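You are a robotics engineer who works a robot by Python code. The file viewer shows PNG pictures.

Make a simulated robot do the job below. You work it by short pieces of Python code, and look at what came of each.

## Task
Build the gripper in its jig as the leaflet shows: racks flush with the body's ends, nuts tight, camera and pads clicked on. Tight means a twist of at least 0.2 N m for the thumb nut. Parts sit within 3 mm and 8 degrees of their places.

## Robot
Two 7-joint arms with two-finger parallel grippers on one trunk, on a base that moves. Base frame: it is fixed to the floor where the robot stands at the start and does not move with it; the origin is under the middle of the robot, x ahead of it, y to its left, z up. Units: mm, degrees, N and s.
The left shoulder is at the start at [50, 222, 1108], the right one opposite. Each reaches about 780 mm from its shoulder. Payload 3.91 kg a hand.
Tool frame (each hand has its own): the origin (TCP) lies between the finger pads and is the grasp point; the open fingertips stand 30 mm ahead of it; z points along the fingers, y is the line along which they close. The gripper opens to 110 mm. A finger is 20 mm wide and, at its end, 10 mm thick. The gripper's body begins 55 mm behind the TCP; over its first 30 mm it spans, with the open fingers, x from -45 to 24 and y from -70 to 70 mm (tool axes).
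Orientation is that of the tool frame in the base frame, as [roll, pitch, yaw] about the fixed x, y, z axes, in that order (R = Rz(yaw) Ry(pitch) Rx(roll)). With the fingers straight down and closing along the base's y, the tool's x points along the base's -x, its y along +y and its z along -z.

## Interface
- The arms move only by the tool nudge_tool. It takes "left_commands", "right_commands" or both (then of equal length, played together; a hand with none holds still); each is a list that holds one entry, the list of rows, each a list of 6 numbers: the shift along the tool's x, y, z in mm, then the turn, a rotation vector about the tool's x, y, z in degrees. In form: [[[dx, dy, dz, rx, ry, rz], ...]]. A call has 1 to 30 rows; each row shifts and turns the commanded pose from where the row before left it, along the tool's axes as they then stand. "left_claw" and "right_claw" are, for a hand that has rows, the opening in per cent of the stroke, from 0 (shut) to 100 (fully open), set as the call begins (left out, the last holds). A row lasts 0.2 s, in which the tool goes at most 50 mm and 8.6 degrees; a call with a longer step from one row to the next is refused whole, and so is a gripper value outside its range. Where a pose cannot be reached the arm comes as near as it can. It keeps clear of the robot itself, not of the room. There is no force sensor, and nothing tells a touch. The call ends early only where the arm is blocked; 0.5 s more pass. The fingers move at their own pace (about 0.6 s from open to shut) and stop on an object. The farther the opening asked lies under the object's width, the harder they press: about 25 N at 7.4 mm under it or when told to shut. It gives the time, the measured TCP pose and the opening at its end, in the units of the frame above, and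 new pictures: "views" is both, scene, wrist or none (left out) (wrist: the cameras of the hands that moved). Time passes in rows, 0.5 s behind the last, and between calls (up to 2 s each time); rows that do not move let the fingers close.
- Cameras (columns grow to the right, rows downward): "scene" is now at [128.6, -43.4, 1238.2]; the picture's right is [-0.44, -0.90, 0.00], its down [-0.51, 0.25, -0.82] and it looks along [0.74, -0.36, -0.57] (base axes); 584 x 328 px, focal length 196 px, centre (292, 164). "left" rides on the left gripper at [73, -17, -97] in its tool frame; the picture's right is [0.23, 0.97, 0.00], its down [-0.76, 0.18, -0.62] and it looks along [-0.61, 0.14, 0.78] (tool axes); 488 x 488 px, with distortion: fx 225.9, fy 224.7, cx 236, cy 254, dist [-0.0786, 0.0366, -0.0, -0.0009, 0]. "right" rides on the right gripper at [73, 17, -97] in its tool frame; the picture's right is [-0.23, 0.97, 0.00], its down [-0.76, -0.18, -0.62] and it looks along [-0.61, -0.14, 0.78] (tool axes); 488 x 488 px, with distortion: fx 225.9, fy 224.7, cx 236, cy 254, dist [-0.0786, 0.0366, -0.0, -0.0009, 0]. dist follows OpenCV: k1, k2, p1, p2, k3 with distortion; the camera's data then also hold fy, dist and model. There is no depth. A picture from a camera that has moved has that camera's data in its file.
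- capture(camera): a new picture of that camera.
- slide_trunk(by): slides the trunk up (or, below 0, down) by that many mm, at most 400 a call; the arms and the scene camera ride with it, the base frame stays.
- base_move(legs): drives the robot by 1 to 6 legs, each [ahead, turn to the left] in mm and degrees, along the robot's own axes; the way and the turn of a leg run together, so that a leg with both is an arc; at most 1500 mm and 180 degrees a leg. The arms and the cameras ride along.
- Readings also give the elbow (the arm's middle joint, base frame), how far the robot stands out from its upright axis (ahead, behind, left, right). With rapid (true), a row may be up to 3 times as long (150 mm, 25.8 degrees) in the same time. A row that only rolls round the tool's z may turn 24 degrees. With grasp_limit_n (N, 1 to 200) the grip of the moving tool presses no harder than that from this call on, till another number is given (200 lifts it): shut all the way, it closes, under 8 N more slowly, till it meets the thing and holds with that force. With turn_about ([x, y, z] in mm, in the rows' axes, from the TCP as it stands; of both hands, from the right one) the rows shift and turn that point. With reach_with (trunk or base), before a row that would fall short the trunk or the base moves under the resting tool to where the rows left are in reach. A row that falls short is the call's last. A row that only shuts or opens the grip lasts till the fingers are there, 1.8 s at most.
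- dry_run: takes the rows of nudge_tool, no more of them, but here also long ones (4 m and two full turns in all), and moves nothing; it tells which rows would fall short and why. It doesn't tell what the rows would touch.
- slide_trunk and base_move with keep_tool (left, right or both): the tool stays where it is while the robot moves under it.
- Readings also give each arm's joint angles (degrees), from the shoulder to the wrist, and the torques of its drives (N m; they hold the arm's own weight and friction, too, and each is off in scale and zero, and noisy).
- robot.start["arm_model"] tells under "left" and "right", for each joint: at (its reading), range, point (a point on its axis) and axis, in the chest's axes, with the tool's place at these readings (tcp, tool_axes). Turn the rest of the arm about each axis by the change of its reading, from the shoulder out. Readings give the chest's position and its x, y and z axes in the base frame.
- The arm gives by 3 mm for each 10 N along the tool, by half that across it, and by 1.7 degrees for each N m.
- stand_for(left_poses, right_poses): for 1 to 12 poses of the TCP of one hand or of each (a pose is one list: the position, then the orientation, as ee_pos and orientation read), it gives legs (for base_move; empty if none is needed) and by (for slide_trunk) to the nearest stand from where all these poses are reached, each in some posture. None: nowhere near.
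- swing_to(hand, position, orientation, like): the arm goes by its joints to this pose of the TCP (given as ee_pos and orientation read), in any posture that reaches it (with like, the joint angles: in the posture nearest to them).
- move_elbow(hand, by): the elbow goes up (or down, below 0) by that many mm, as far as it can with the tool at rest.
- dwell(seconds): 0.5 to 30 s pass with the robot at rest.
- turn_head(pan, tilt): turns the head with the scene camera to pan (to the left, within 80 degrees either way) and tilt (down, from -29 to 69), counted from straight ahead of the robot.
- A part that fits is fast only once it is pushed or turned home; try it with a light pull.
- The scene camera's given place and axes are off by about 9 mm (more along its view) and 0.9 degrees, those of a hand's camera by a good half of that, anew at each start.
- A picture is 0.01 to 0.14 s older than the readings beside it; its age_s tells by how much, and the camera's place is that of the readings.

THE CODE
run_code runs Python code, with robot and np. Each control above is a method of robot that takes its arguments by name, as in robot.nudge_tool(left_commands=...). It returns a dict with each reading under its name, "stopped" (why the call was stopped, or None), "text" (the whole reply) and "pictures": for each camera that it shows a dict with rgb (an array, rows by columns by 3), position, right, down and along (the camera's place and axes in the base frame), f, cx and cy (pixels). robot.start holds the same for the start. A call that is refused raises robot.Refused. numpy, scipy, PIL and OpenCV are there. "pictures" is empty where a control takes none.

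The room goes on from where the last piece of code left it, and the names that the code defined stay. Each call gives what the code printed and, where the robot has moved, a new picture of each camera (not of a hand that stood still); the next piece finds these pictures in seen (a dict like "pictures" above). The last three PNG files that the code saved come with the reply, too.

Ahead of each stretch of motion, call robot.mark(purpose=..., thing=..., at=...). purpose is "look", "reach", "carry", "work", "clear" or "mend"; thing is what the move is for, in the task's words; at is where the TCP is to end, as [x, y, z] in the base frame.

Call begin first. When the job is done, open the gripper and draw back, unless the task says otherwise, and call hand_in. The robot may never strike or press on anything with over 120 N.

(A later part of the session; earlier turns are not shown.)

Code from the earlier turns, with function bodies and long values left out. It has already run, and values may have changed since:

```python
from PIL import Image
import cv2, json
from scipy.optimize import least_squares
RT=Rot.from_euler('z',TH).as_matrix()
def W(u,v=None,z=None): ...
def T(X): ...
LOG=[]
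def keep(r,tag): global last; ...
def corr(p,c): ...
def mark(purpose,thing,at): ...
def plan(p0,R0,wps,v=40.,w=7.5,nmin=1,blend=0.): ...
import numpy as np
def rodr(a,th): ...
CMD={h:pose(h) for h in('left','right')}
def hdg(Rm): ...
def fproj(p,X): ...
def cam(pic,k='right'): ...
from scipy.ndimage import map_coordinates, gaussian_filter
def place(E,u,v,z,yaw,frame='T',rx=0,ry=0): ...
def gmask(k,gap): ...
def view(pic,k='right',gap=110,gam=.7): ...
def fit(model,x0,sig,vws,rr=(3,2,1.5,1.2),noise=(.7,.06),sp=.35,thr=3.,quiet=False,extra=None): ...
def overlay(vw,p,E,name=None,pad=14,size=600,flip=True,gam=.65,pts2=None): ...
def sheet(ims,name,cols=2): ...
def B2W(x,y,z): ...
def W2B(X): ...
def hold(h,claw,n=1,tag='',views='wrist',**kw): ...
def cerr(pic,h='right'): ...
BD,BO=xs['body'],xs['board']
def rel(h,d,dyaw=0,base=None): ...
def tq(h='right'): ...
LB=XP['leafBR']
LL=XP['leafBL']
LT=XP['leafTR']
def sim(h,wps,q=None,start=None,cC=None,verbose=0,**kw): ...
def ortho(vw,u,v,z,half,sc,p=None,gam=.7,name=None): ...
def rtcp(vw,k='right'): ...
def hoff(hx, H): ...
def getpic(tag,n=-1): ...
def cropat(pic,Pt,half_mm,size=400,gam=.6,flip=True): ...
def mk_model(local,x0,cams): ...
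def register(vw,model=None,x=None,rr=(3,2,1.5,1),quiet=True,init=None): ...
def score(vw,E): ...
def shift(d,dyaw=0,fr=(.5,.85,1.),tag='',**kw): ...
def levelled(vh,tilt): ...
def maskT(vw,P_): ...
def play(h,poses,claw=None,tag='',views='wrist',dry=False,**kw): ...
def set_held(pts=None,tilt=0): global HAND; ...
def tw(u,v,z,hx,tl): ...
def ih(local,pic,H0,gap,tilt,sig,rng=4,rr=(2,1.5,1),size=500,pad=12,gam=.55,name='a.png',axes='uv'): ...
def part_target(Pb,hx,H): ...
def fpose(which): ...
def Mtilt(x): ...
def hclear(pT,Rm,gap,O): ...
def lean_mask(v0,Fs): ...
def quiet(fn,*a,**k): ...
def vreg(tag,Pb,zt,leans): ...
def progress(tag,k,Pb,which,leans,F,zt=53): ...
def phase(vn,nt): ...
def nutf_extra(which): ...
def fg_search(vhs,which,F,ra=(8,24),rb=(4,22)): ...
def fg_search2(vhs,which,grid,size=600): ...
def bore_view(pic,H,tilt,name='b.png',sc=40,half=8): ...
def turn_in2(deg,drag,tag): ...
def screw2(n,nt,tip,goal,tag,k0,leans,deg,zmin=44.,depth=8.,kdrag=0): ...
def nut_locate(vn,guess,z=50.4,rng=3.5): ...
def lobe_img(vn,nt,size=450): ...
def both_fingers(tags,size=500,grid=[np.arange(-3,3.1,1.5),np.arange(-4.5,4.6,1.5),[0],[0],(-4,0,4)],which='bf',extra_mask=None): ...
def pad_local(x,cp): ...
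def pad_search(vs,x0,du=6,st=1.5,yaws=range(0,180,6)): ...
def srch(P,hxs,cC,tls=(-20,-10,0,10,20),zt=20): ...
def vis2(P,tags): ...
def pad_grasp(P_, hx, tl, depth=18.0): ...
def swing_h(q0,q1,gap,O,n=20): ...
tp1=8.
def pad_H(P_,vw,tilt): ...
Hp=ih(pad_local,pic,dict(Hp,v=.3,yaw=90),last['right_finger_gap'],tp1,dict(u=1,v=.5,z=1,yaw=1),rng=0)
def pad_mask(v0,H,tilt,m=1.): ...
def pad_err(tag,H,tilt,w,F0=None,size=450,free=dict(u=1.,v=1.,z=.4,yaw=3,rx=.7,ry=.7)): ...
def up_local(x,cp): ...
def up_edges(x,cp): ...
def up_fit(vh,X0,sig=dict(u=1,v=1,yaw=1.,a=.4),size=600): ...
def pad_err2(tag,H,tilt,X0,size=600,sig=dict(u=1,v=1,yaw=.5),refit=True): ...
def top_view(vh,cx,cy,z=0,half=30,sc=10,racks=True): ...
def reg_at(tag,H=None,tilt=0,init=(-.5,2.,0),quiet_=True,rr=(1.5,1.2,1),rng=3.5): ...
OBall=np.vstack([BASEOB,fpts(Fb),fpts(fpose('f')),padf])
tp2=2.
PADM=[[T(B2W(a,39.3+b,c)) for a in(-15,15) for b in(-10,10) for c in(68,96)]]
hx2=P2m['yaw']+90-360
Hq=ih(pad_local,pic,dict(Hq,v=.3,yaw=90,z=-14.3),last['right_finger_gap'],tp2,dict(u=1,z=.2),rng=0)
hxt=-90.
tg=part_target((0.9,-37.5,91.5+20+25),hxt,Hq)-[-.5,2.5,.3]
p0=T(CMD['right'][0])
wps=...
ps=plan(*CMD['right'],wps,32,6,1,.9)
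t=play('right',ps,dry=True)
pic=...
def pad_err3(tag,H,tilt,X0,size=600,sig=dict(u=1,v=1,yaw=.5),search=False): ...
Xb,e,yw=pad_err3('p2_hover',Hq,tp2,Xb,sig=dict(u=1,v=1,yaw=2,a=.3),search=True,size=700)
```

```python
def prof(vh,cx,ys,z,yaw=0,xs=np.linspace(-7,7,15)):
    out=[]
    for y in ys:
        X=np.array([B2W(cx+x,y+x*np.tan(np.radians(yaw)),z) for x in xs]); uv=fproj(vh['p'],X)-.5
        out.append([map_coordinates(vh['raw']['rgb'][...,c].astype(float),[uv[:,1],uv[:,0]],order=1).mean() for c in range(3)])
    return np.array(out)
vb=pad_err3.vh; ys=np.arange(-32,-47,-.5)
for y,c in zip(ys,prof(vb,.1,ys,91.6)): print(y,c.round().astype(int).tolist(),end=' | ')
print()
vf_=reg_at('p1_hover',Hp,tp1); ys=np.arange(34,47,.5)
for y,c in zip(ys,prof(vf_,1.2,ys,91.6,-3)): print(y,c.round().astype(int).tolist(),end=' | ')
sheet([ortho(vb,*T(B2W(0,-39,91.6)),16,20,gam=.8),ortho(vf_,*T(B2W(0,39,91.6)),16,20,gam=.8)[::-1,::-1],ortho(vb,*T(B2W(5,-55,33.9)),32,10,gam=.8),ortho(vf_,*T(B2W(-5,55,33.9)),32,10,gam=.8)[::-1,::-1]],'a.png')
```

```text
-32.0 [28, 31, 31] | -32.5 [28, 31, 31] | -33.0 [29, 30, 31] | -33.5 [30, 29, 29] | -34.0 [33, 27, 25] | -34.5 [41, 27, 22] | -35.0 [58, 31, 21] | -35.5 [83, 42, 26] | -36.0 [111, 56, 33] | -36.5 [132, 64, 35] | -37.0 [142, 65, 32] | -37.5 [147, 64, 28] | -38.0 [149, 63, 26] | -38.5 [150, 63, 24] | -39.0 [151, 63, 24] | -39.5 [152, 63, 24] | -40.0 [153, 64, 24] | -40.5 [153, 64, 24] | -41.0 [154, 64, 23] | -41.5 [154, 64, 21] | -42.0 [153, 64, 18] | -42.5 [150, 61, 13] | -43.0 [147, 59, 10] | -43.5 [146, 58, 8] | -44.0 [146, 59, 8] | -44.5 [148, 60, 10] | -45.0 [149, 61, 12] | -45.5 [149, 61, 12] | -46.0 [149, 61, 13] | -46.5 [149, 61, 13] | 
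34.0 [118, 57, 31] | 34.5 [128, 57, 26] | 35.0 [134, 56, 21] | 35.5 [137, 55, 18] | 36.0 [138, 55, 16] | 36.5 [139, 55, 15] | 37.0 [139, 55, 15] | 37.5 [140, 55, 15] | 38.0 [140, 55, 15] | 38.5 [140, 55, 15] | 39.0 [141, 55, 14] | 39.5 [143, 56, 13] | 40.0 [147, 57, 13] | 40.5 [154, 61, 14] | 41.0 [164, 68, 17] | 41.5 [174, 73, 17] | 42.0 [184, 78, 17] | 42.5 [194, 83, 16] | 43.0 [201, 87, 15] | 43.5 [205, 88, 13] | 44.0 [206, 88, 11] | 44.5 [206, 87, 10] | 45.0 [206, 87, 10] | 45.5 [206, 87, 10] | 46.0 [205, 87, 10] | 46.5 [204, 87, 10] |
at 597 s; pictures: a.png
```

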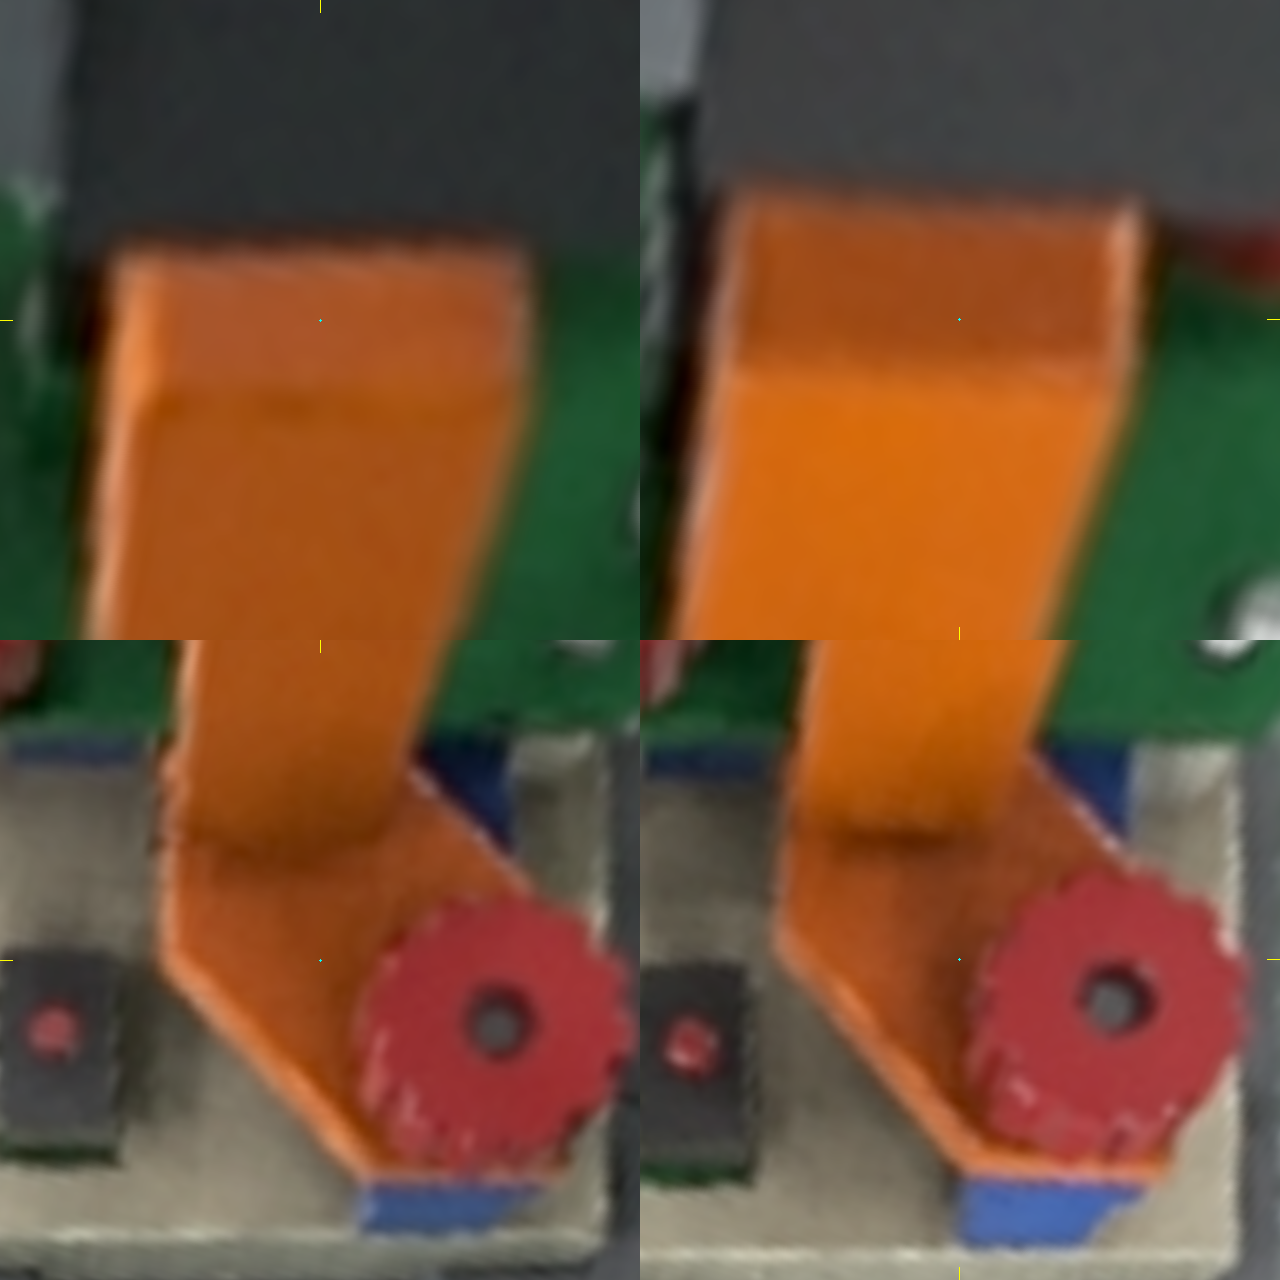

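```python
Xb=dict(zip('uvz',T(B2W(.12,-38.0,91.6))),yaw=0,a=10.3,b=5.)
pic=shift([.4,1.5,-17.3],-.3,fr=(.35,.8,1.),tag='p2_s1'); cerr(pic); tq()
X,e,yw=pad_err3('p2_s1',Hq,tp2,Xb,sig=dict(u=1))
```

```text
right t=598.3 T=[ 125.7  -31.6 1020.1] err=[-1.1 -0.1  0.1] rot=[-0.  -0.   0.2] gap=26.4 elbow=[ 393.5  -96.  1309.5] q=[-5, 106, -12, 108, 99, -69, 83] stop=None
  true-cmd [-0.85, 0.96, 0.07] [-0.03, 0.09, 0.17]
  torques [6.54, 15.51, 4.07, -1.01, 0.07, 0.0, -0.1]
reg [ 1.2 -0.2  2.5 -0.2]
u=125.97(0.07)
  n/med [(20, 0.08)] 
top [0.68, -38.0, 91.6] pad bottom [-0.17, -37.3, 94.51] move by [0.85, -0.7] gap 2.91 yaw err 0.12 lean [0.08, 0.03] tcp-cmd [-1.91, 1.21, -2.41]
at 598 s; pictures: scene, right, a.png
```

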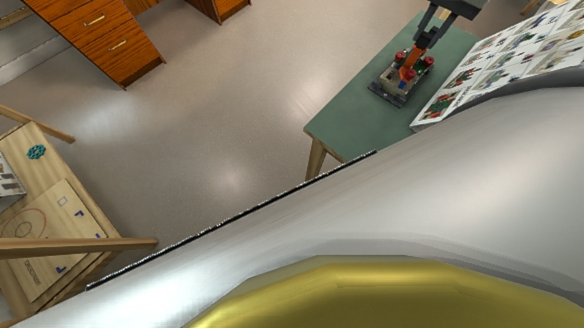

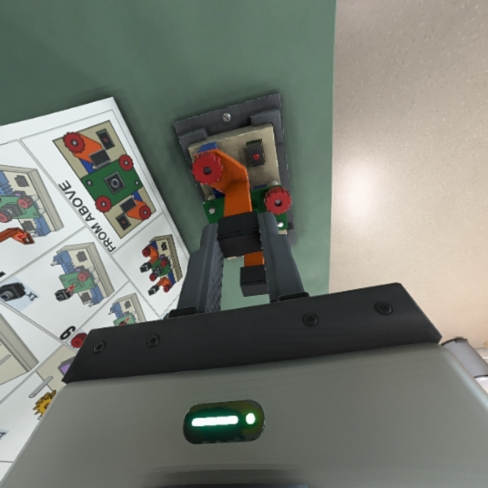

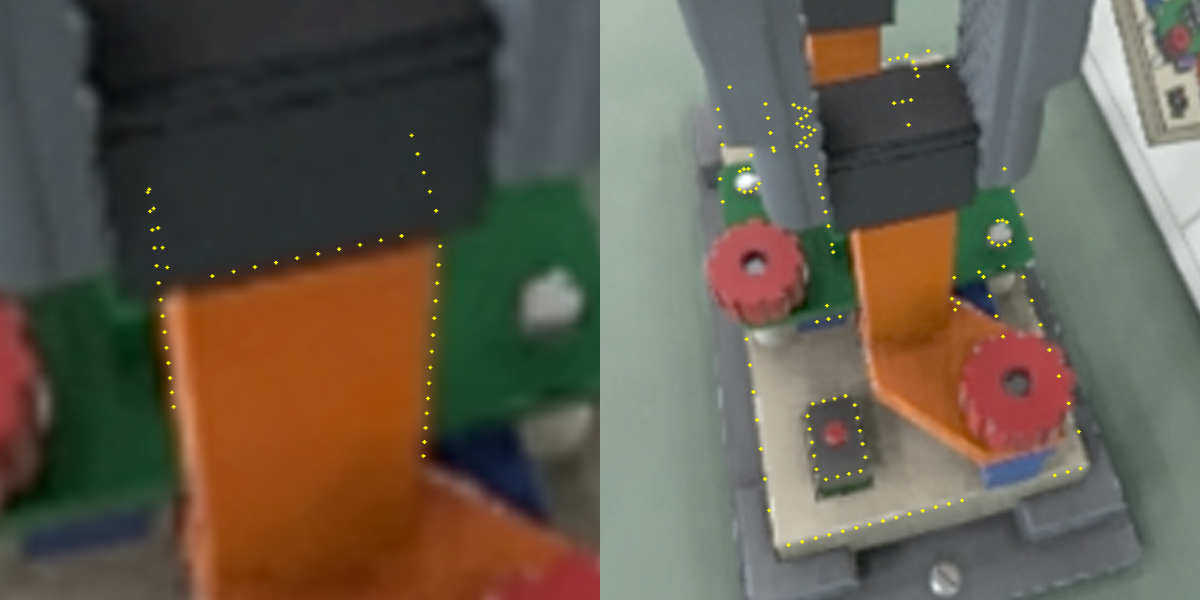

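```python
def regz(tag,H,tilt,dz):
    vh=reg_at(tag,H,tilt); d=register.d.copy(); El=np.c_[(reg_at.E[:,:3]-W(BD['u'],BD['v'],BD['z']))@RT,reg_at.E[:,3:]@RT]
    e_=[e for e in LOG if e['tag']==tag and e['cam']=='right'][-1]; v0=view(e_['p'],gap=e_['r']['right_finger_gap'])
    if H: pad_mask(v0,H,tilt,.3)
    m0=v0['m'].copy(); lean_mask(v0,[dict(fpose(k),rx=0,ry=0) for k in 'bf'])
    for f in PADM: maskT(v0,f)
    ray=T(v0['p']['position'])-T(B2W(0,np.sign(T(v0['p']['position'])[1]-9)*50,5)); k=(dz-d[2])/ray[2]
    mm=lambda x,i=0:place(El,x['u'],x['v'],x['z'],x['yaw'])
    b=fit(mm,dict(u=BD['u']+d[0]+k*ray[0],v=BD['v']+d[1]+k*ray[1],z=BD['z']+dz,yaw=0),dict(u=2,v=2,yaw=.15),[v0],rr=(1.5,1.2,1),noise=None,quiet=True)
    q=dict(v0['p']); Rz=rodr(np.array([0,0,1.]),-np.radians(b['yaw'])); q['position']=Rz@(q['position']-W(b['u'],b['v'],b['z']))+W(BD['u'],BD['v'],BD['z'])
    for k in('right','down','along'): q[k]=Rz@q[k]
    regz.d=np.array([b['u']-BD['u'],b['v']-BD['v'],dz,b['yaw']]); return dict(v0,p=q,m=m0)
def padpos(tag,H,tilt,dz,X0=None):
    vh=regz(tag,H,tilt,dz); tp,Rl=levelled(vh,tilt); bot=W2B(W(*(tp+Rl@[H['u'],H['v'],H['z']-25]))); s=''
    if X0: X=quiet(up_fit,vh,X0,dict(u=1)); s=f"upright u {W2B(W(X['u'],X['v'],X['z']))[0]:.2f}"
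    print(tag,regz.d.round(2),'pad bottom',bot.round(2),s); return vh
for dz in (0.,.8,1.6):
    for t in ('p2_hover','p2_s1'): vv=padpos(t,Hq,tp2,dz,Xb)
    vv=regz('p2_hover',Hq,tp2,dz); ys=np.arange(-40,-46,-.25); pr=prof(vv,.1,ys,91.6)[:,2]; print('   near edge',np.interp(-16.5,-pr[:np.argmin(pr)+1],ys[:np.argmin(pr)+1]))
```

```text
p2_hover [ 0.1  0.6  0.  -0.1] pad bottom [ -0.3 -39.7 113.8] upright u 0.47
p2_s1 [ 1.3  0.3  0.  -0.2] pad bottom [ -0.3 -37.9  97. ] upright u 0.75
   near edge -41.89407472395727
p2_hover [ 0.1  0.4  0.8 -0.1] pad bottom [ -0.3 -39.6 113. ] upright u 0.47
p2_s1 [ 1.2  0.2  0.8 -0.2] pad bottom [ -0.2 -37.7  96.2] upright u 0.73
   near edge -42.14697339534709
p2_hover [ 0.   0.2  1.6 -0.1] pad bottom [ -0.2 -39.4 112.2] upright u 0.48
p2_s1 [ 1.2 -0.   1.6 -0.2] pad bottom [ -0.2 -37.5  95.4] upright u 0.75
   near edge -42.42161081778147
at 598 s; pictures: none, as the robot has not moved
```

```python
ps=[rel('right',[.8,-.1,-1.5]),rel('right',[.8,-.1,-4]),rel('right',[.8,-.1,-6.2]),rel('right',[.8,-.1,-7.8])]
pic=play('right',ps,tag='p2_in1')['pictures']['right']; cerr(pic); tq()
vv=padpos('p2_in1',Hq,tp2,.8,Xb)
H_=ih(pad_local,pic,Hq,26.4,tp2,dict(u=.5,z=.5),rng=0,name=None)
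sheet([cropat(getpic(t),T(B2W(8,-55,50)),48,600) for t in ['p2_s1','p2_in1']],'a.png',2)
```

```text
right t=599.4 T=[ 128.1  -32.  1013.5] err=[ 0.5 -0.4  1.3] rot=[0.1 0.2 0.2] gap=26.4 elbow=[ 394.1  -91.3 1305.5] q=[-4, 106, -13, 108, 98, -68, 83] stop=None
  true-cmd [0.14, 0.68, 3.51] [0.14, 0.33, 0.24]
  torques [4.63, 14.89, 3.03, -0.67, 0.11, -0.17, -0.1]
p2_in1 [ 1.8  0.6  0.8 -0.2] pad bottom [  0.9 -38.4  91.8] upright u 0.37
u=-2.45(0.26) z=-15.07(0.35)
  n/med [(23, 0.37)]
at 599 s; pictures: scene, right, a.png
```

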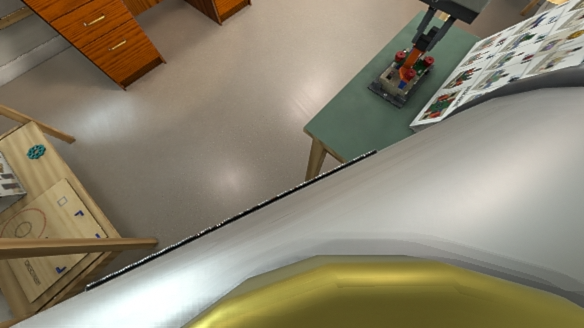

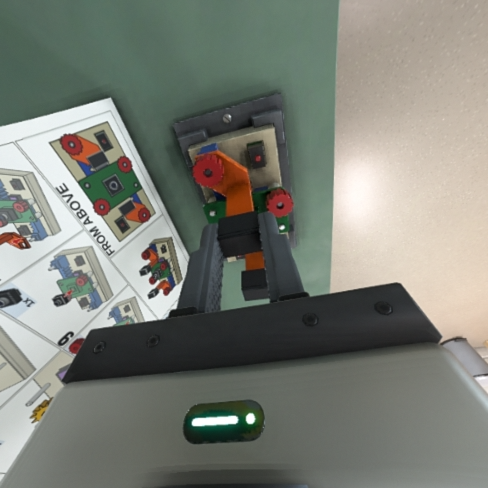

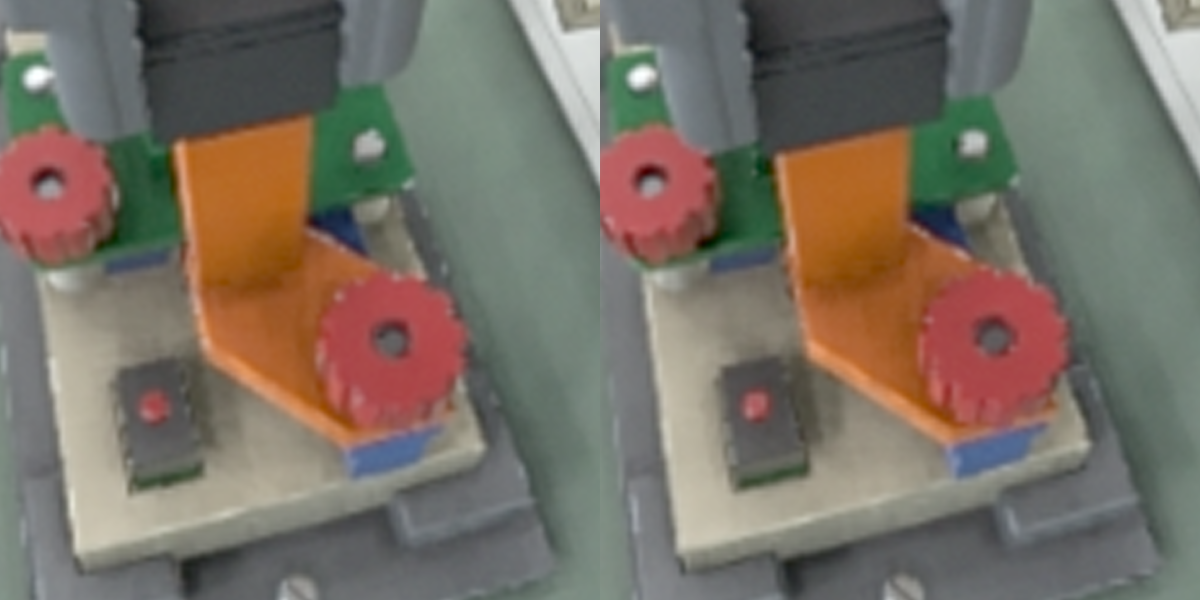

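```python
ps=[rel('right',[0,0,3.0]),rel('right',[-.45,.8,3.8]),rel('right',[-.45,.8,2.]),rel('right',[-.45,.8,0.])]
pic=play('right',ps,tag='p2_in2')['pictures']['right']; cerr(pic); tq()
vv=padpos('p2_in2',Hq,tp2,.8,Xb)
H_=ih(pad_local,pic,Hq,26.4,tp2,dict(u=.5,z=.5),rng=0,name=None)
sheet([cropat(getpic(t),T(B2W(8,-55,50)),48,600) for t in ['p2_in1','p2_in2']],'a.png',2)
```

```text
right t=600.5 T=[ 127.7  -31.7 1013.8] err=[ 0.5 -0.9  1.6] rot=[0.  0.1 0.2] gap=26.4 elbow=[ 393.8  -90.8 1305.2] q=[-5, 105, -12, 108, 98, -69, 83] stop=None
  true-cmd [0.58, 0.38, 3.23] [-0.1, 0.2, 0.13]
  torques [5.24, 15.46, 3.6, -0.62, -0.22, -0.03, -0.06]
p2_in2 [ 2.   0.6  0.8 -0.3] pad bottom [  0.8 -38.1  91.5] upright u 0.88
u=-2.45(0.26) z=-15.05(0.35)
  n/med [(23, 0.4)]
at 601 s; pictures: scene, a.png
```

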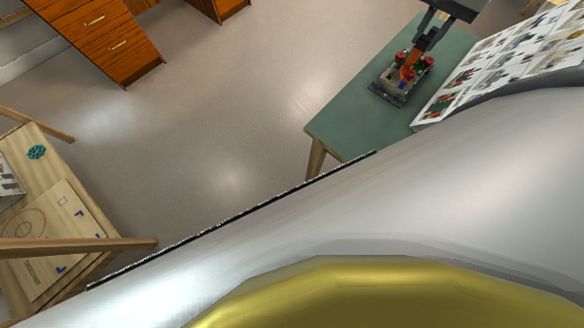

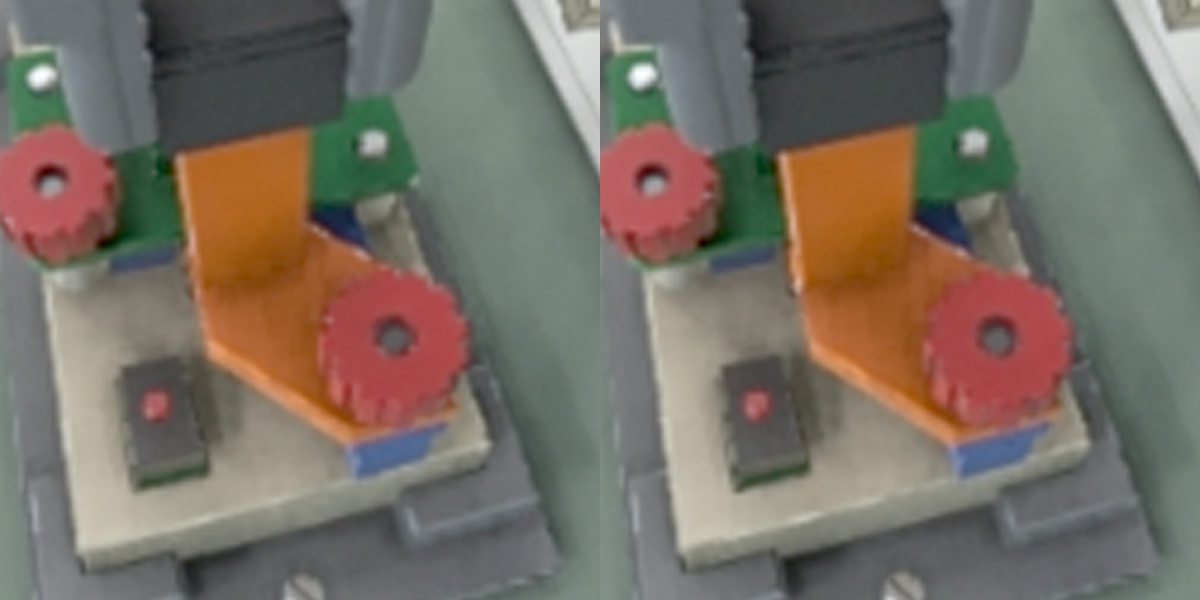

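```python
def edge_v(vh,cx,y0,y1,z,xs,ch,yaw=0):
    ys=np.linspace(y0,y1,61); pr=prof(vh,cx,ys,z,yaw,xs); s=pr@np.array(ch,float); g_=np.gradient(s); j=np.argmax(g_); w=np.clip(g_-g_[j]*.5,0,None); w[abs(np.arange(61)-j)>12]=0; return (ys*w).sum()/w.sum()
def meas_side(tag,H,tilt,dz,s):
    vh=regz(tag,H,tilt,dz); tp,Rl=levelled(vh,tilt); bot=W2B(W(*(tp+Rl@[H['u'],H['v'],H['z']-25])))
    pe=[edge_v(vh,bot[0]+x,bot[1]+s*5,bot[1]+s*12,bot[2],np.linspace(-2,2,5),[1,0,0]) for x in(-6,6)]
    fe=[edge_v(vh,-s*x,s*72,s*79,27.3,np.linspace(-1.5,1.5,5),[-1,0,1]) for x in(14.5,24)]
    re=[edge_v(vh,-s*x,s*73,s*80,0,np.linspace(-1.5,1.5,5),[1,0,-1]) for x in(16,22)]
    print(tag,regz.d.round(1),'pad',bot.round(2),'pad edge',np.round(pe,2),'foot end',np.round(fe,2),'rack end',np.round(re,2),'pad-foot',round(abs(np.mean(fe)-np.mean(pe)),2)); return vh
PADM_=PADM; PADM=[]
for t in ('p1_s1','p1_in1','p1_in2','p1_pull','p1_al'): meas_side(t,Hp,tp1,.3,1)
PADM=PADM_
for t in ('p2_s1','p2_in1','p2_in2'): vv=meas_side(t,Hq,tp2,.8,-1)
v1_=regz('p1_al',Hp,tp1,.3)
sheet([ortho(vv,*T(B2W(8,-60,27.3)),26,12,gam=.8),ortho(v1_,*T(B2W(-8,60,27.3)),26,12,gam=.8)[::-1,::-1],ortho(vv,*T(B2W(0.8,-44,91.6)),20,15.6,gam=.6),ortho(v1_,*T(B2W(0,45,69.6)),20,15.6,gam=.6)[::-1,::-1]],'a.png')
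```

```text
p1_s1 [ 0.1 -1.6  0.3 -0. ] pad [ 2.2 36.6 95.1] pad edge [45.2 44.6] foot end [74.9 75.1] rack end [74.5 74.5] pad-foot 30.14
p1_in1 [ 1.1 -1.1  0.3 -0. ] pad [ 0.6 36.  88.3] pad edge [44.6 44. ] foot end [75.1 75.4] rack end [74.7 74.9] pad-foot 30.95
p1_in2 [ 0.8 -2.4  0.3  0. ] pad [ 1.1 38.2 74.5] pad edge [46.8 46.2] foot end [77.2 77.5] rack end [76.7 77. ] pad-foot 30.83
p1_pull [ 1.1 -2.   0.3 -0. ] pad [ 1.2 38.6 70.5] pad edge [47.1 46.5] foot end [77.2 77.5] rack end [76.9 76.9] pad-foot 30.5
p1_al [-1.3 -2.9  0.3  0. ] pad [ 0.1 38.4 69.5] pad edge [46.7 46.5] foot end [76.8 76.8] rack end [76.3 76.3] pad-foot 30.15
p2_s1 [ 1.3  0.2  0.8 -0.2] pad [ -0.2 -37.7  96.2] pad edge [-46.3 -46.3] foot end [-75.9 -76. ] rack end [-75.7 -75.8] pad-foot 29.66
p2_in1 [ 1.8  0.6  0.8 -0.2] pad [  0.9 -38.4  91.8] pad edge [-46.5 -46.5] foot end [-75.8 -76. ] rack end [-75.7 -75.5] pad-foot 29.35
p2_in2 [ 2.   0.6  0.8 -0.3] pad [  0.8 -38.1  91.5] pad edge [-46.3 -46.2] foot end [-76.1 -76.2] rack end [-75.9 -75.9] pad-foot 29.88
at 601 s; pictures: a.png
```

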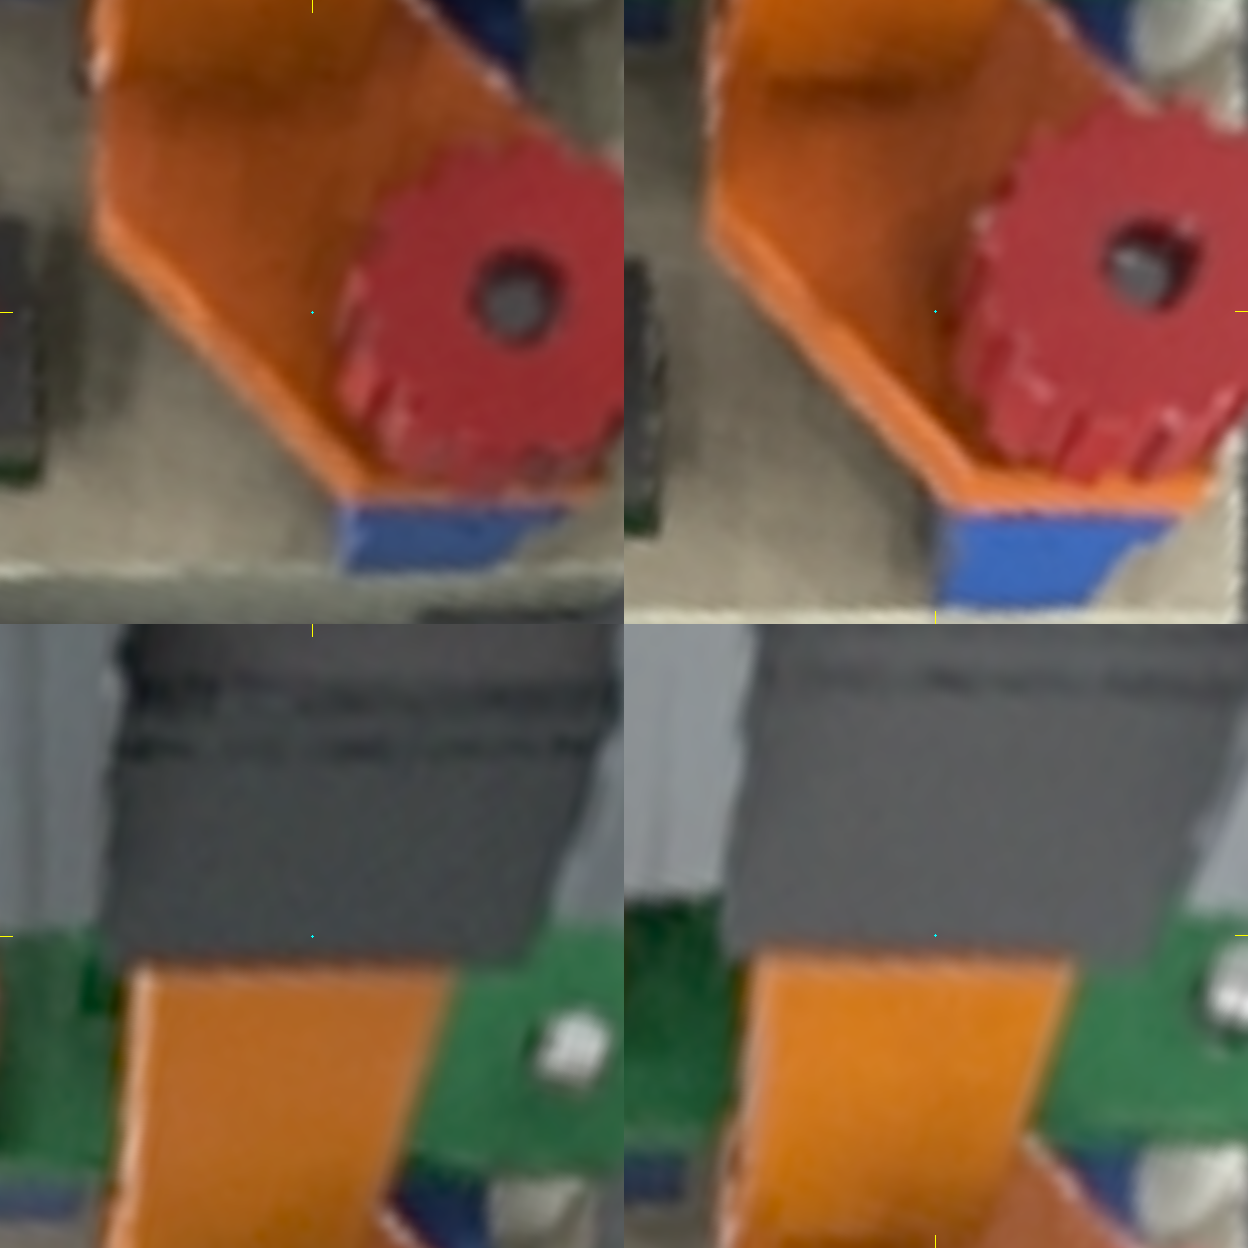

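```python
ps=[rel('right',[0,.3,2.6]),rel('right',[0,.7,3.0]),rel('right',[0,.7,1.5]),rel('right',[0,.7,0.])]
pic=play('right',ps,tag='p2_in3')['pictures']['right']; cerr(pic); tq()
vv=padpos('p2_in3',Hq,tp2,.8,Xb); meas_side('p2_in3',Hq,tp2,.8,-1)
sheet([cropat(getpic(t),T(B2W(8,-55,50)),48,600) for t in ['p2_in2','p2_in3']],'a.png',2)
```

```text
right t=601.8 T=[ 126.1  -31.4 1013.4] err=[-1.  -1.2  1.2] rot=[-0.1  0.1  0.1] gap=26.4 elbow=[ 393.4  -94.3 1301.9] q=[-5, 105, -12, 107, 98, -69, 83] stop=None
  true-cmd [-0.12, 0.28, 2.7] [0.01, 0.15, 0.16]
  torques [4.46, 14.01, 3.68, -0.48, -0.18, -0.09, -0.01]
p2_in3 [ 1.8  0.7  0.8 -0.2] pad bottom [  0.2 -37.5  91. ] upright u -0.23
p2_in3 [ 1.8  0.7  0.8 -0.2] pad [  0.2 -37.5  91. ] pad edge [-45.6 -45.5] foot end [-75.3 -75.4] rack end [-75.1 -75. ] pad-foot 29.77
at 602 s; pictures: scene, a.png
```

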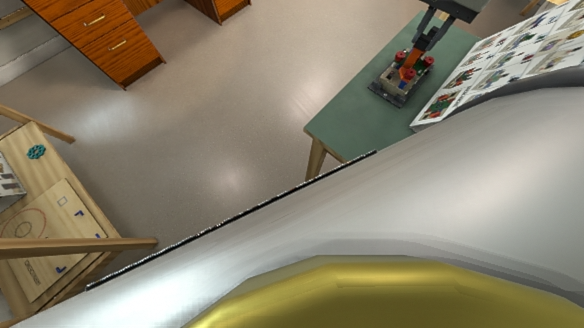

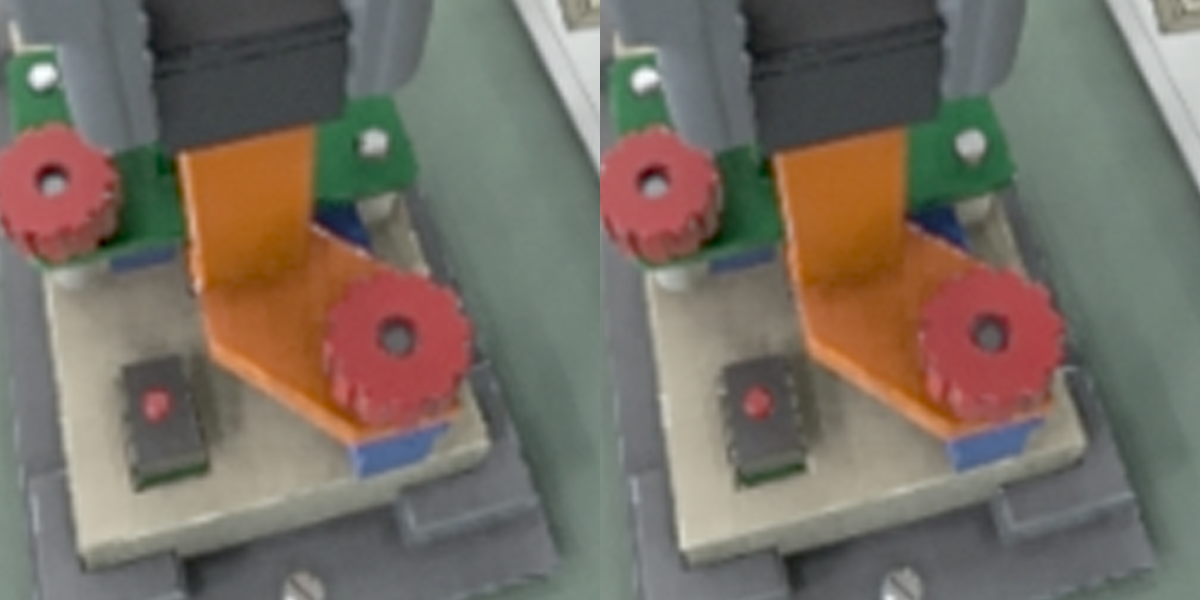

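```python
def backproj(p,uv):
    K=np.array([[p['f'],0,p['cx']],[0,p.get('fy',p['f']),p['cy']],[0,0,1.]]); xy=cv2.undistortPoints(uv.reshape(-1,1,2).astype(np.float64),K,np.array(p['dist'],float)).reshape(-1,2)
    return np.c_[xy,np.ones(len(xy))]@np.stack([p['right'],p['down'],p['along']])
def planes_pts(step=5.):
    P_=[]
    ex=(LB-LL)/np.linalg.norm(LB-LL); ey=LT-LB; ey-=ex*(ex@ey); ey/=np.linalg.norm(ey)
    Lx=np.linalg.norm(LB-LL)
    for a in np.arange(5,Lx,9):
        for b in np.arange(5,200,9): P_.append(LL+a*ex+b*ey)
    return np.array(P_)
def relpose(ta,tb,va=None):
    pa,pb=getpic(ta),getpic(tb); ca=va['p'] if va else cam(pa); ga=cv2.cvtColor((255*(pa['rgb']/255.)**.7).astype(np.uint8),cv2.COLOR_RGB2GRAY); gb=cv2.cvtColor((255*(pb['rgb']/255.)**.7).astype(np.uint8),cv2.COLOR_RGB2GRAY)
    gb=np.clip(gb*(ga[:220].mean()/gb[:220].mean()),0,255).astype(np.uint8)
    XL=planes_pts(); s=np.sign(T(ca['position'])[1]-9)
    XB=[B2W(42*a,s*76.4,0) for a in(-1,1)]+[B2W(s*21.7,s*56.3,12.5),B2W(0,s*91,-26)]+[B2W(a,b,h+1.5) for a,b,h in[(-33.5,17,28),(33.5,-17,28),(33.4,17.1,42),(-33.5,-17,42)]]+[B2W(a*54,s*103,-28) for a in(-1,1)]
    X=np.vstack([XL,XB]); isb=np.arange(len(X))>=len(XL); mk=cv2.dilate(gmask('right',26).astype(np.uint8),np.ones((15,15),np.uint8))
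    cb=dict(cam(pb)); cb['position']=cb['position']+ca['position']-cam(pa)['position']
    ua,ub=fproj(ca,X),fproj(cb,X); ok=(ua.min(1)>8)&(ua.max(1)<480)&(ub.min(1)>8)&(ub.max(1)<480)&((X-ca['position'])@ca['along']>40)
    ok[ok]&=mk[ua[ok,1].astype(int),ua[ok,0].astype(int)]==0; ok[ok]&=mk[ub[ok,1].astype(int),ub[ok,0].astype(int)]==0
    ev=cv2.cornerMinEigenVal(ga,7); ok[ok]&=(ev[ua[ok,1].astype(int),ua[ok,0].astype(int)]>4e-4)|isb[ok]
    X,ua,ub,isb=X[ok],ua[ok],ub[ok],isb[ok]
    u2,st,er=cv2.calcOpticalFlowPyrLK(ga,gb,(ua-.5).astype(np.float32),(ub-.5).astype(np.float32),winSize=(11,11),maxLevel=1,flags=cv2.OPTFLOW_USE_INITIAL_FLOW,criteria=(3,40,.003)); u2=u2+.5; k=st.ravel()>0
    wt=np.where(isb,2.5,1.)[k,None]
    f=lambda z:np.r_[((fproj(corr(cb,z),X[k])-u2[k])*wt).ravel()/.1,z[:3]/1.5,z[3:]/.1]
    s_=least_squares(f,np.zeros(6),loss='soft_l1'); c2=corr(cb,s_.x)
    d=(rtcp(dict(p=c2))[0]-rtcp(dict(p=ca))[0])@RT
    print(ta,'->',tb,'tcp moved',d.round(2),'raw',((rtcp(dict(p=cam(pb)))[0]-rtcp(dict(p=cam(pa)))[0])@RT).round(2),'n',k.sum(),isb[k].sum(),'med',np.median(abs(f(s_.x)[:-6])).round(2)*.1); return d,c2
for a,b in(('p2_hover','p2_s1'),('p2_s1','p2_in1'),('p2_s1','p2_in2'),('p2_s1','p2_in3'),('p2_in1','p2_in2'),('p2_in2','p2_in3'),('p1_hover','p1_s1'),('p1_s1','p1_in1'),('p1_in1','p1_in2'),('p1_in2','p1_in3'),('p1_in3','p1_in4'),('p1_in4','p1_pull'),('p1_pull','p1_al')): relpose(a,b)
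```

```text
p2_hover -> p2_s1 tcp moved [ -0.    1.8 -17.3] raw [  1.2   1.6 -16.8] n 188 7 med 0.137
p2_s1 -> p2_in1 tcp moved [ 1.2 -0.6 -5.5] raw [ 1.8 -0.4 -4.3] n 173 6 med 0.053000000000000005
p2_s1 -> p2_in2 tcp moved [ 1.  -0.3 -5.1] raw [ 1.8  0.1 -4.6] n 172 6 med 0.05
p2_s1 -> p2_in3 tcp moved [ 0.4  0.3 -5.4] raw [ 1.1  0.7 -5.2] n 176 6 med 0.048
p2_in1 -> p2_in2 tcp moved [-0.3  0.3  0.4] raw [-0.   0.5 -0.3] n 164 7 med 0.026000000000000002
p2_in2 -> p2_in3 tcp moved [-0.6  0.5 -0.4] raw [-0.7  0.6 -0.5] n 166 7 med 0.034
p1_hover -> p1_s1 tcp moved [  0.9  -1.3 -14.4] raw [  0.7  -0.7 -15.4] n 210 8 med 0.101
p1_s1 -> p1_in1 tcp moved [-1.5 -0.8 -7. ] raw [-0.6 -0.1 -6.8] n 203 8 med 0.08100000000000002
p1_in1 -> p1_in2 tcp moved [  0.2   0.4 -13.5] raw [  0.2   0.8 -13.8] n 182 6 med 0.119
p1_in2 -> p1_in3 tcp moved [-0.  -0.3 -5. ] raw [-0.8  0.3 -5.1] n 171 6 med 0.068
p1_in3 -> p1_in4 tcp moved [ 0.1 -0.1 -0.1] raw [ 0.1 -0.  -0. ] n 161 7 med 0.028999999999999998
p1_in4 -> p1_pull tcp moved [-0.   0.6  1.1] raw [1.  0.3 1.2] n 158 6 med 0.043000000000000003
p1_pull -> p1_al tcp moved [-1.2 -0.3 -0.9] raw [-3.7 -1.1 -1.1] n 169 6 med 0.08000000000000002
at 602 s; pictures: none, as the robot has not moved
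```

```python
mark('mend','pad',CMD['right'][0])
ps=[rel('right',[0,0,4.]),rel('right',[0,0,7.]),rel('right',[-.2,0,7.]),rel('right',[-.2,0,6.])]
pic=play('right',ps,tag='p2_s2')['pictures']['right']; cerr(pic); tq()
vv=padpos('p2_s2',Hq,tp2,.8,Xb); meas_side('p2_s2',Hq,tp2,.8,-1); relpose('p2_s1','p2_s2'); relpose('p2_in3','p2_s2')
vs1=regz('p2_s1',Hq,tp2,.8)
sheet([ortho(vv,*T(B2W(0.3,-44,94)),20,15,gam=.6),ortho(vs1,*T(B2W(0.3,-44,95.7)),20,15,gam=.6)],'a.png')
```

```text
right t=603.0 T=[ 127.3  -30.4 1018.9] err=[ 0.3 -0.2  0.7] rot=[-0.1  0.   0.1] gap=26.4 elbow=[ 391.7  -92.8 1305.6] q=[-4, 106, -12, 108, 99, -69, 83] stop=None
  true-cmd [-0.36, 1.05, 0.21] [0.01, 0.09, 0.16]
  torques [6.2, 16.36, 4.16, -0.38, 0.1, 0.02, 0.02]
p2_s2 [ 0.8  0.8  0.8 -0.2] pad bottom [  0.8 -36.8  94.5] upright u 0.90
p2_s2 [ 0.8  0.8  0.8 -0.2] pad [  0.8 -36.8  94.5] pad edge [-45.2 -45. ] foot end [-75.4 -75.4] rack end [-75.1 -75.2] pad-foot 30.3
p2_s1 -> p2_s2 tcp moved [ 1.   1.  -1.5] raw [ 0.6  1.5 -1.6] n 182 7 med 0.028999999999999998
p2_in3 -> p2_s2 tcp moved [0.6 0.8 4. ] raw [-0.4  0.8  3.5] n 169 7 med 0.045000000000000005
at 603 s; pictures: scene, right, a.png
```

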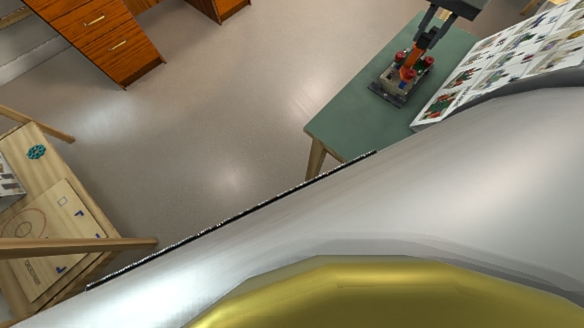

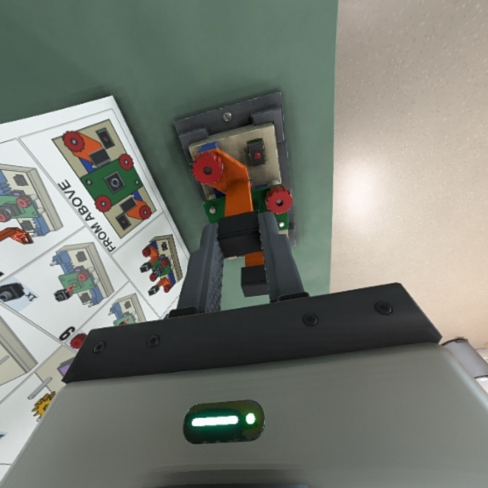

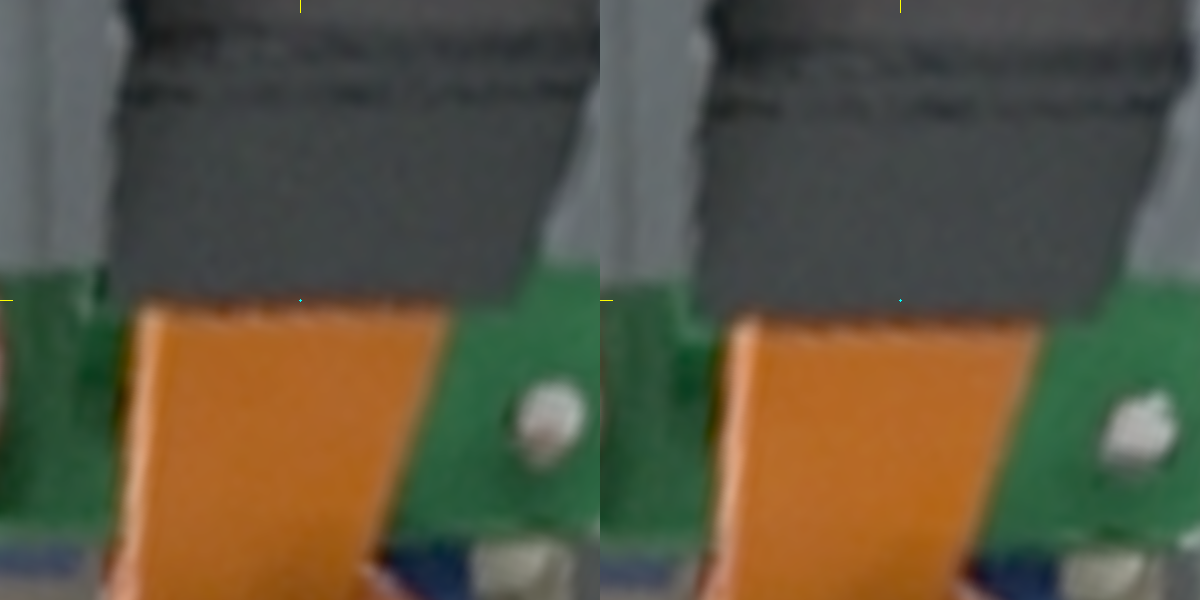

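```python
mark('carry','pad',CMD['right'][0]+RT@[0,0,-25])
pic=shift([0,.1,-6.5],0,fr=(.25,.5,.75,1.),tag='p2_in4'); cerr(pic); tq()
vv=padpos('p2_in4',Hq,tp2,.8,Xb); meas_side('p2_in4',Hq,tp2,.8,-1); relpose('p2_s2','p2_in4')
```

```text
right t=604.2 T=[ 127.   -30.3 1011.9] err=[ 0.1 -0.2  0.2] rot=[-0.1  0.   0.1] gap=26.4 elbow=[ 392.7  -91.5 1301. ] q=[-5, 105, -12, 108, 98, -69, 83] stop=None
  true-cmd [0.27, 0.38, -0.83] [-0.02, 0.09, 0.19]
  torques [5.89, 15.1, 4.38, -0.81, -0.03, -0.01, -0.06]
p2_in4 [ 1.5  0.1  0.8 -0.1] pad bottom [  0.7 -36.8  87. ] upright u 0.38
p2_in4 [ 1.5  0.1  0.8 -0.1] pad [  0.7 -36.8  87. ] pad edge [-44.9 -44.9] foot end [-74.4 -74.5] rack end [-74.2 -74.2] pad-foot 29.52
p2_s2 -> p2_in4 tcp moved [ 0.  -0.3 -6.7] raw [ 0.6 -0.6 -7.5] n 169 7 med 0.056999999999999995
at 604 s; pictures: scene, right
```

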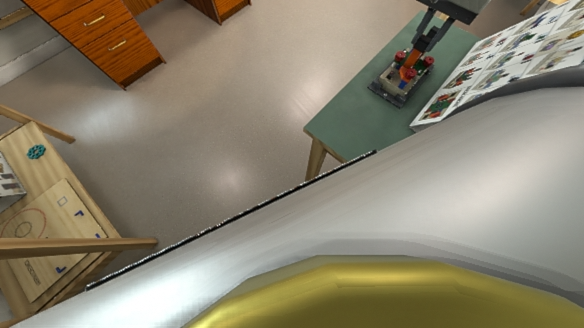

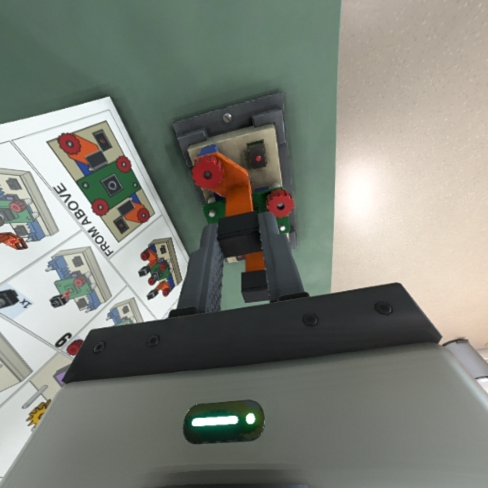

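```python
mark('work','pad',CMD['right'][0]+RT@[0,0,-18])
ps=[rel('right',[0,0,-3]),rel('right',[0,0,-7]),rel('right',[-.2,-.4,-11]),rel('right',[-.3,-1.,-13.5]),rel('right',[-.3,-1.2,-14.5])]
pic=play('right',ps,tag='p2_in5')['pictures']['right']; cerr(pic); tq()
vv=meas_side('p2_in5',Hq,tp2,.8,-1); relpose('p2_in4','p2_in5')
sheet([cropat(pic,T(B2W(8,-55,50)),48,600),top_view(vv,12,-64,0,30,10)],'a.png',2)
```

```text
right t=605.6 T=[126.5 -32.1 996. ] err=[-0.1 -0.8 -1.2] rot=[-0.1  0.   0.1] gap=26.4 elbow=[ 393.7  -88.6 1291.9] q=[-8, 103, -11, 107, 95, -68, 84] stop=None
  true-cmd [0.22, 0.12, -1.25] [-0.05, 0.06, 0.26]
  torques [6.38, 16.49, 4.31, -0.35, 0.02, 0.01, 0.02]
p2_in5 [ 1.1 -0.1  0.8  0.1] pad [  0.7 -38.   72.1] pad edge [-46.1 -46.1] foot end [-75.2 -75.3] rack end [-75.  -74.9] pad-foot 29.17
p2_in4 -> p2_in5 tcp moved [ -0.1  -1.4 -14.8] raw [ -0.3  -1.5 -14.9] n 150 6 med 0.097
at 606 s; pictures: scene, right, a.png
```

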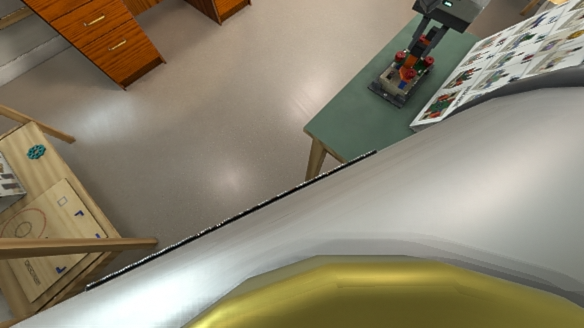

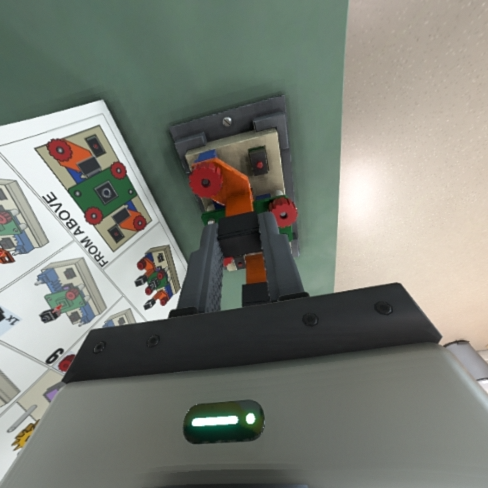

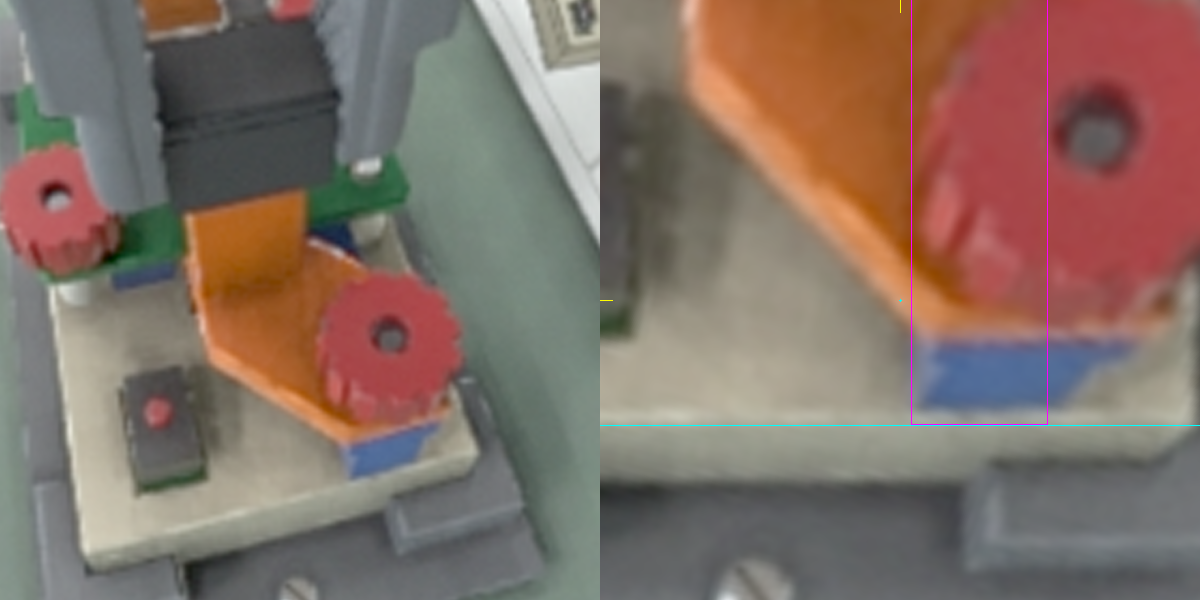

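```python
pic=shift([0,0,-13.3],0,fr=(.22,.45,.68,.88,1.),tag='p2_in6'); cerr(pic); tq()
vv=meas_side('p2_in6',Hq,tp2,.8,-1); relpose('p2_in5','p2_in6'); H_=ih(pad_local,pic,Hq,26.4,tp2,dict(u=.5,z=.5),rng=0,name=None)
sheet([cropat(getpic(t),T(B2W(8,-55,50)),48,600) for t in ['p2_in5','p2_in6']],'a.png',2)
```

```text
right t=606.9 T=[126.2 -32.2 994.1] err=[-0.4 -0.9 10.2] rot=[-0.  -0.1  0.1] gap=26.4 elbow=[ 388.7  -89.5 1286.9] q=[-12, 103, -7, 106, 95, -68, 84] stop=None
  true-cmd [-0.7, 0.29, 9.5] [-0.04, -0.11, 0.26]
  torques [0.98, 8.69, 1.12, -0.66, -0.29, 0.24, -0.03]
p2_in6 [1.8 0.1 0.8 0. ] pad [ -0.8 -38.   69.5] pad edge [-46.2 -46. ] foot end [-75.3 -75.2] rack end [-75. -75.] pad-foot 29.17
p2_in5 -> p2_in6 tcp moved [-1.9 -0.1 -3.1] raw [-0.9  0.2 -2.5] n 142 6 med 0.047
u=-2.43(0.25) z=-14.45(0.37)
  n/med [(18, 0.23)]
at 607 s; pictures: scene, right, a.png
```

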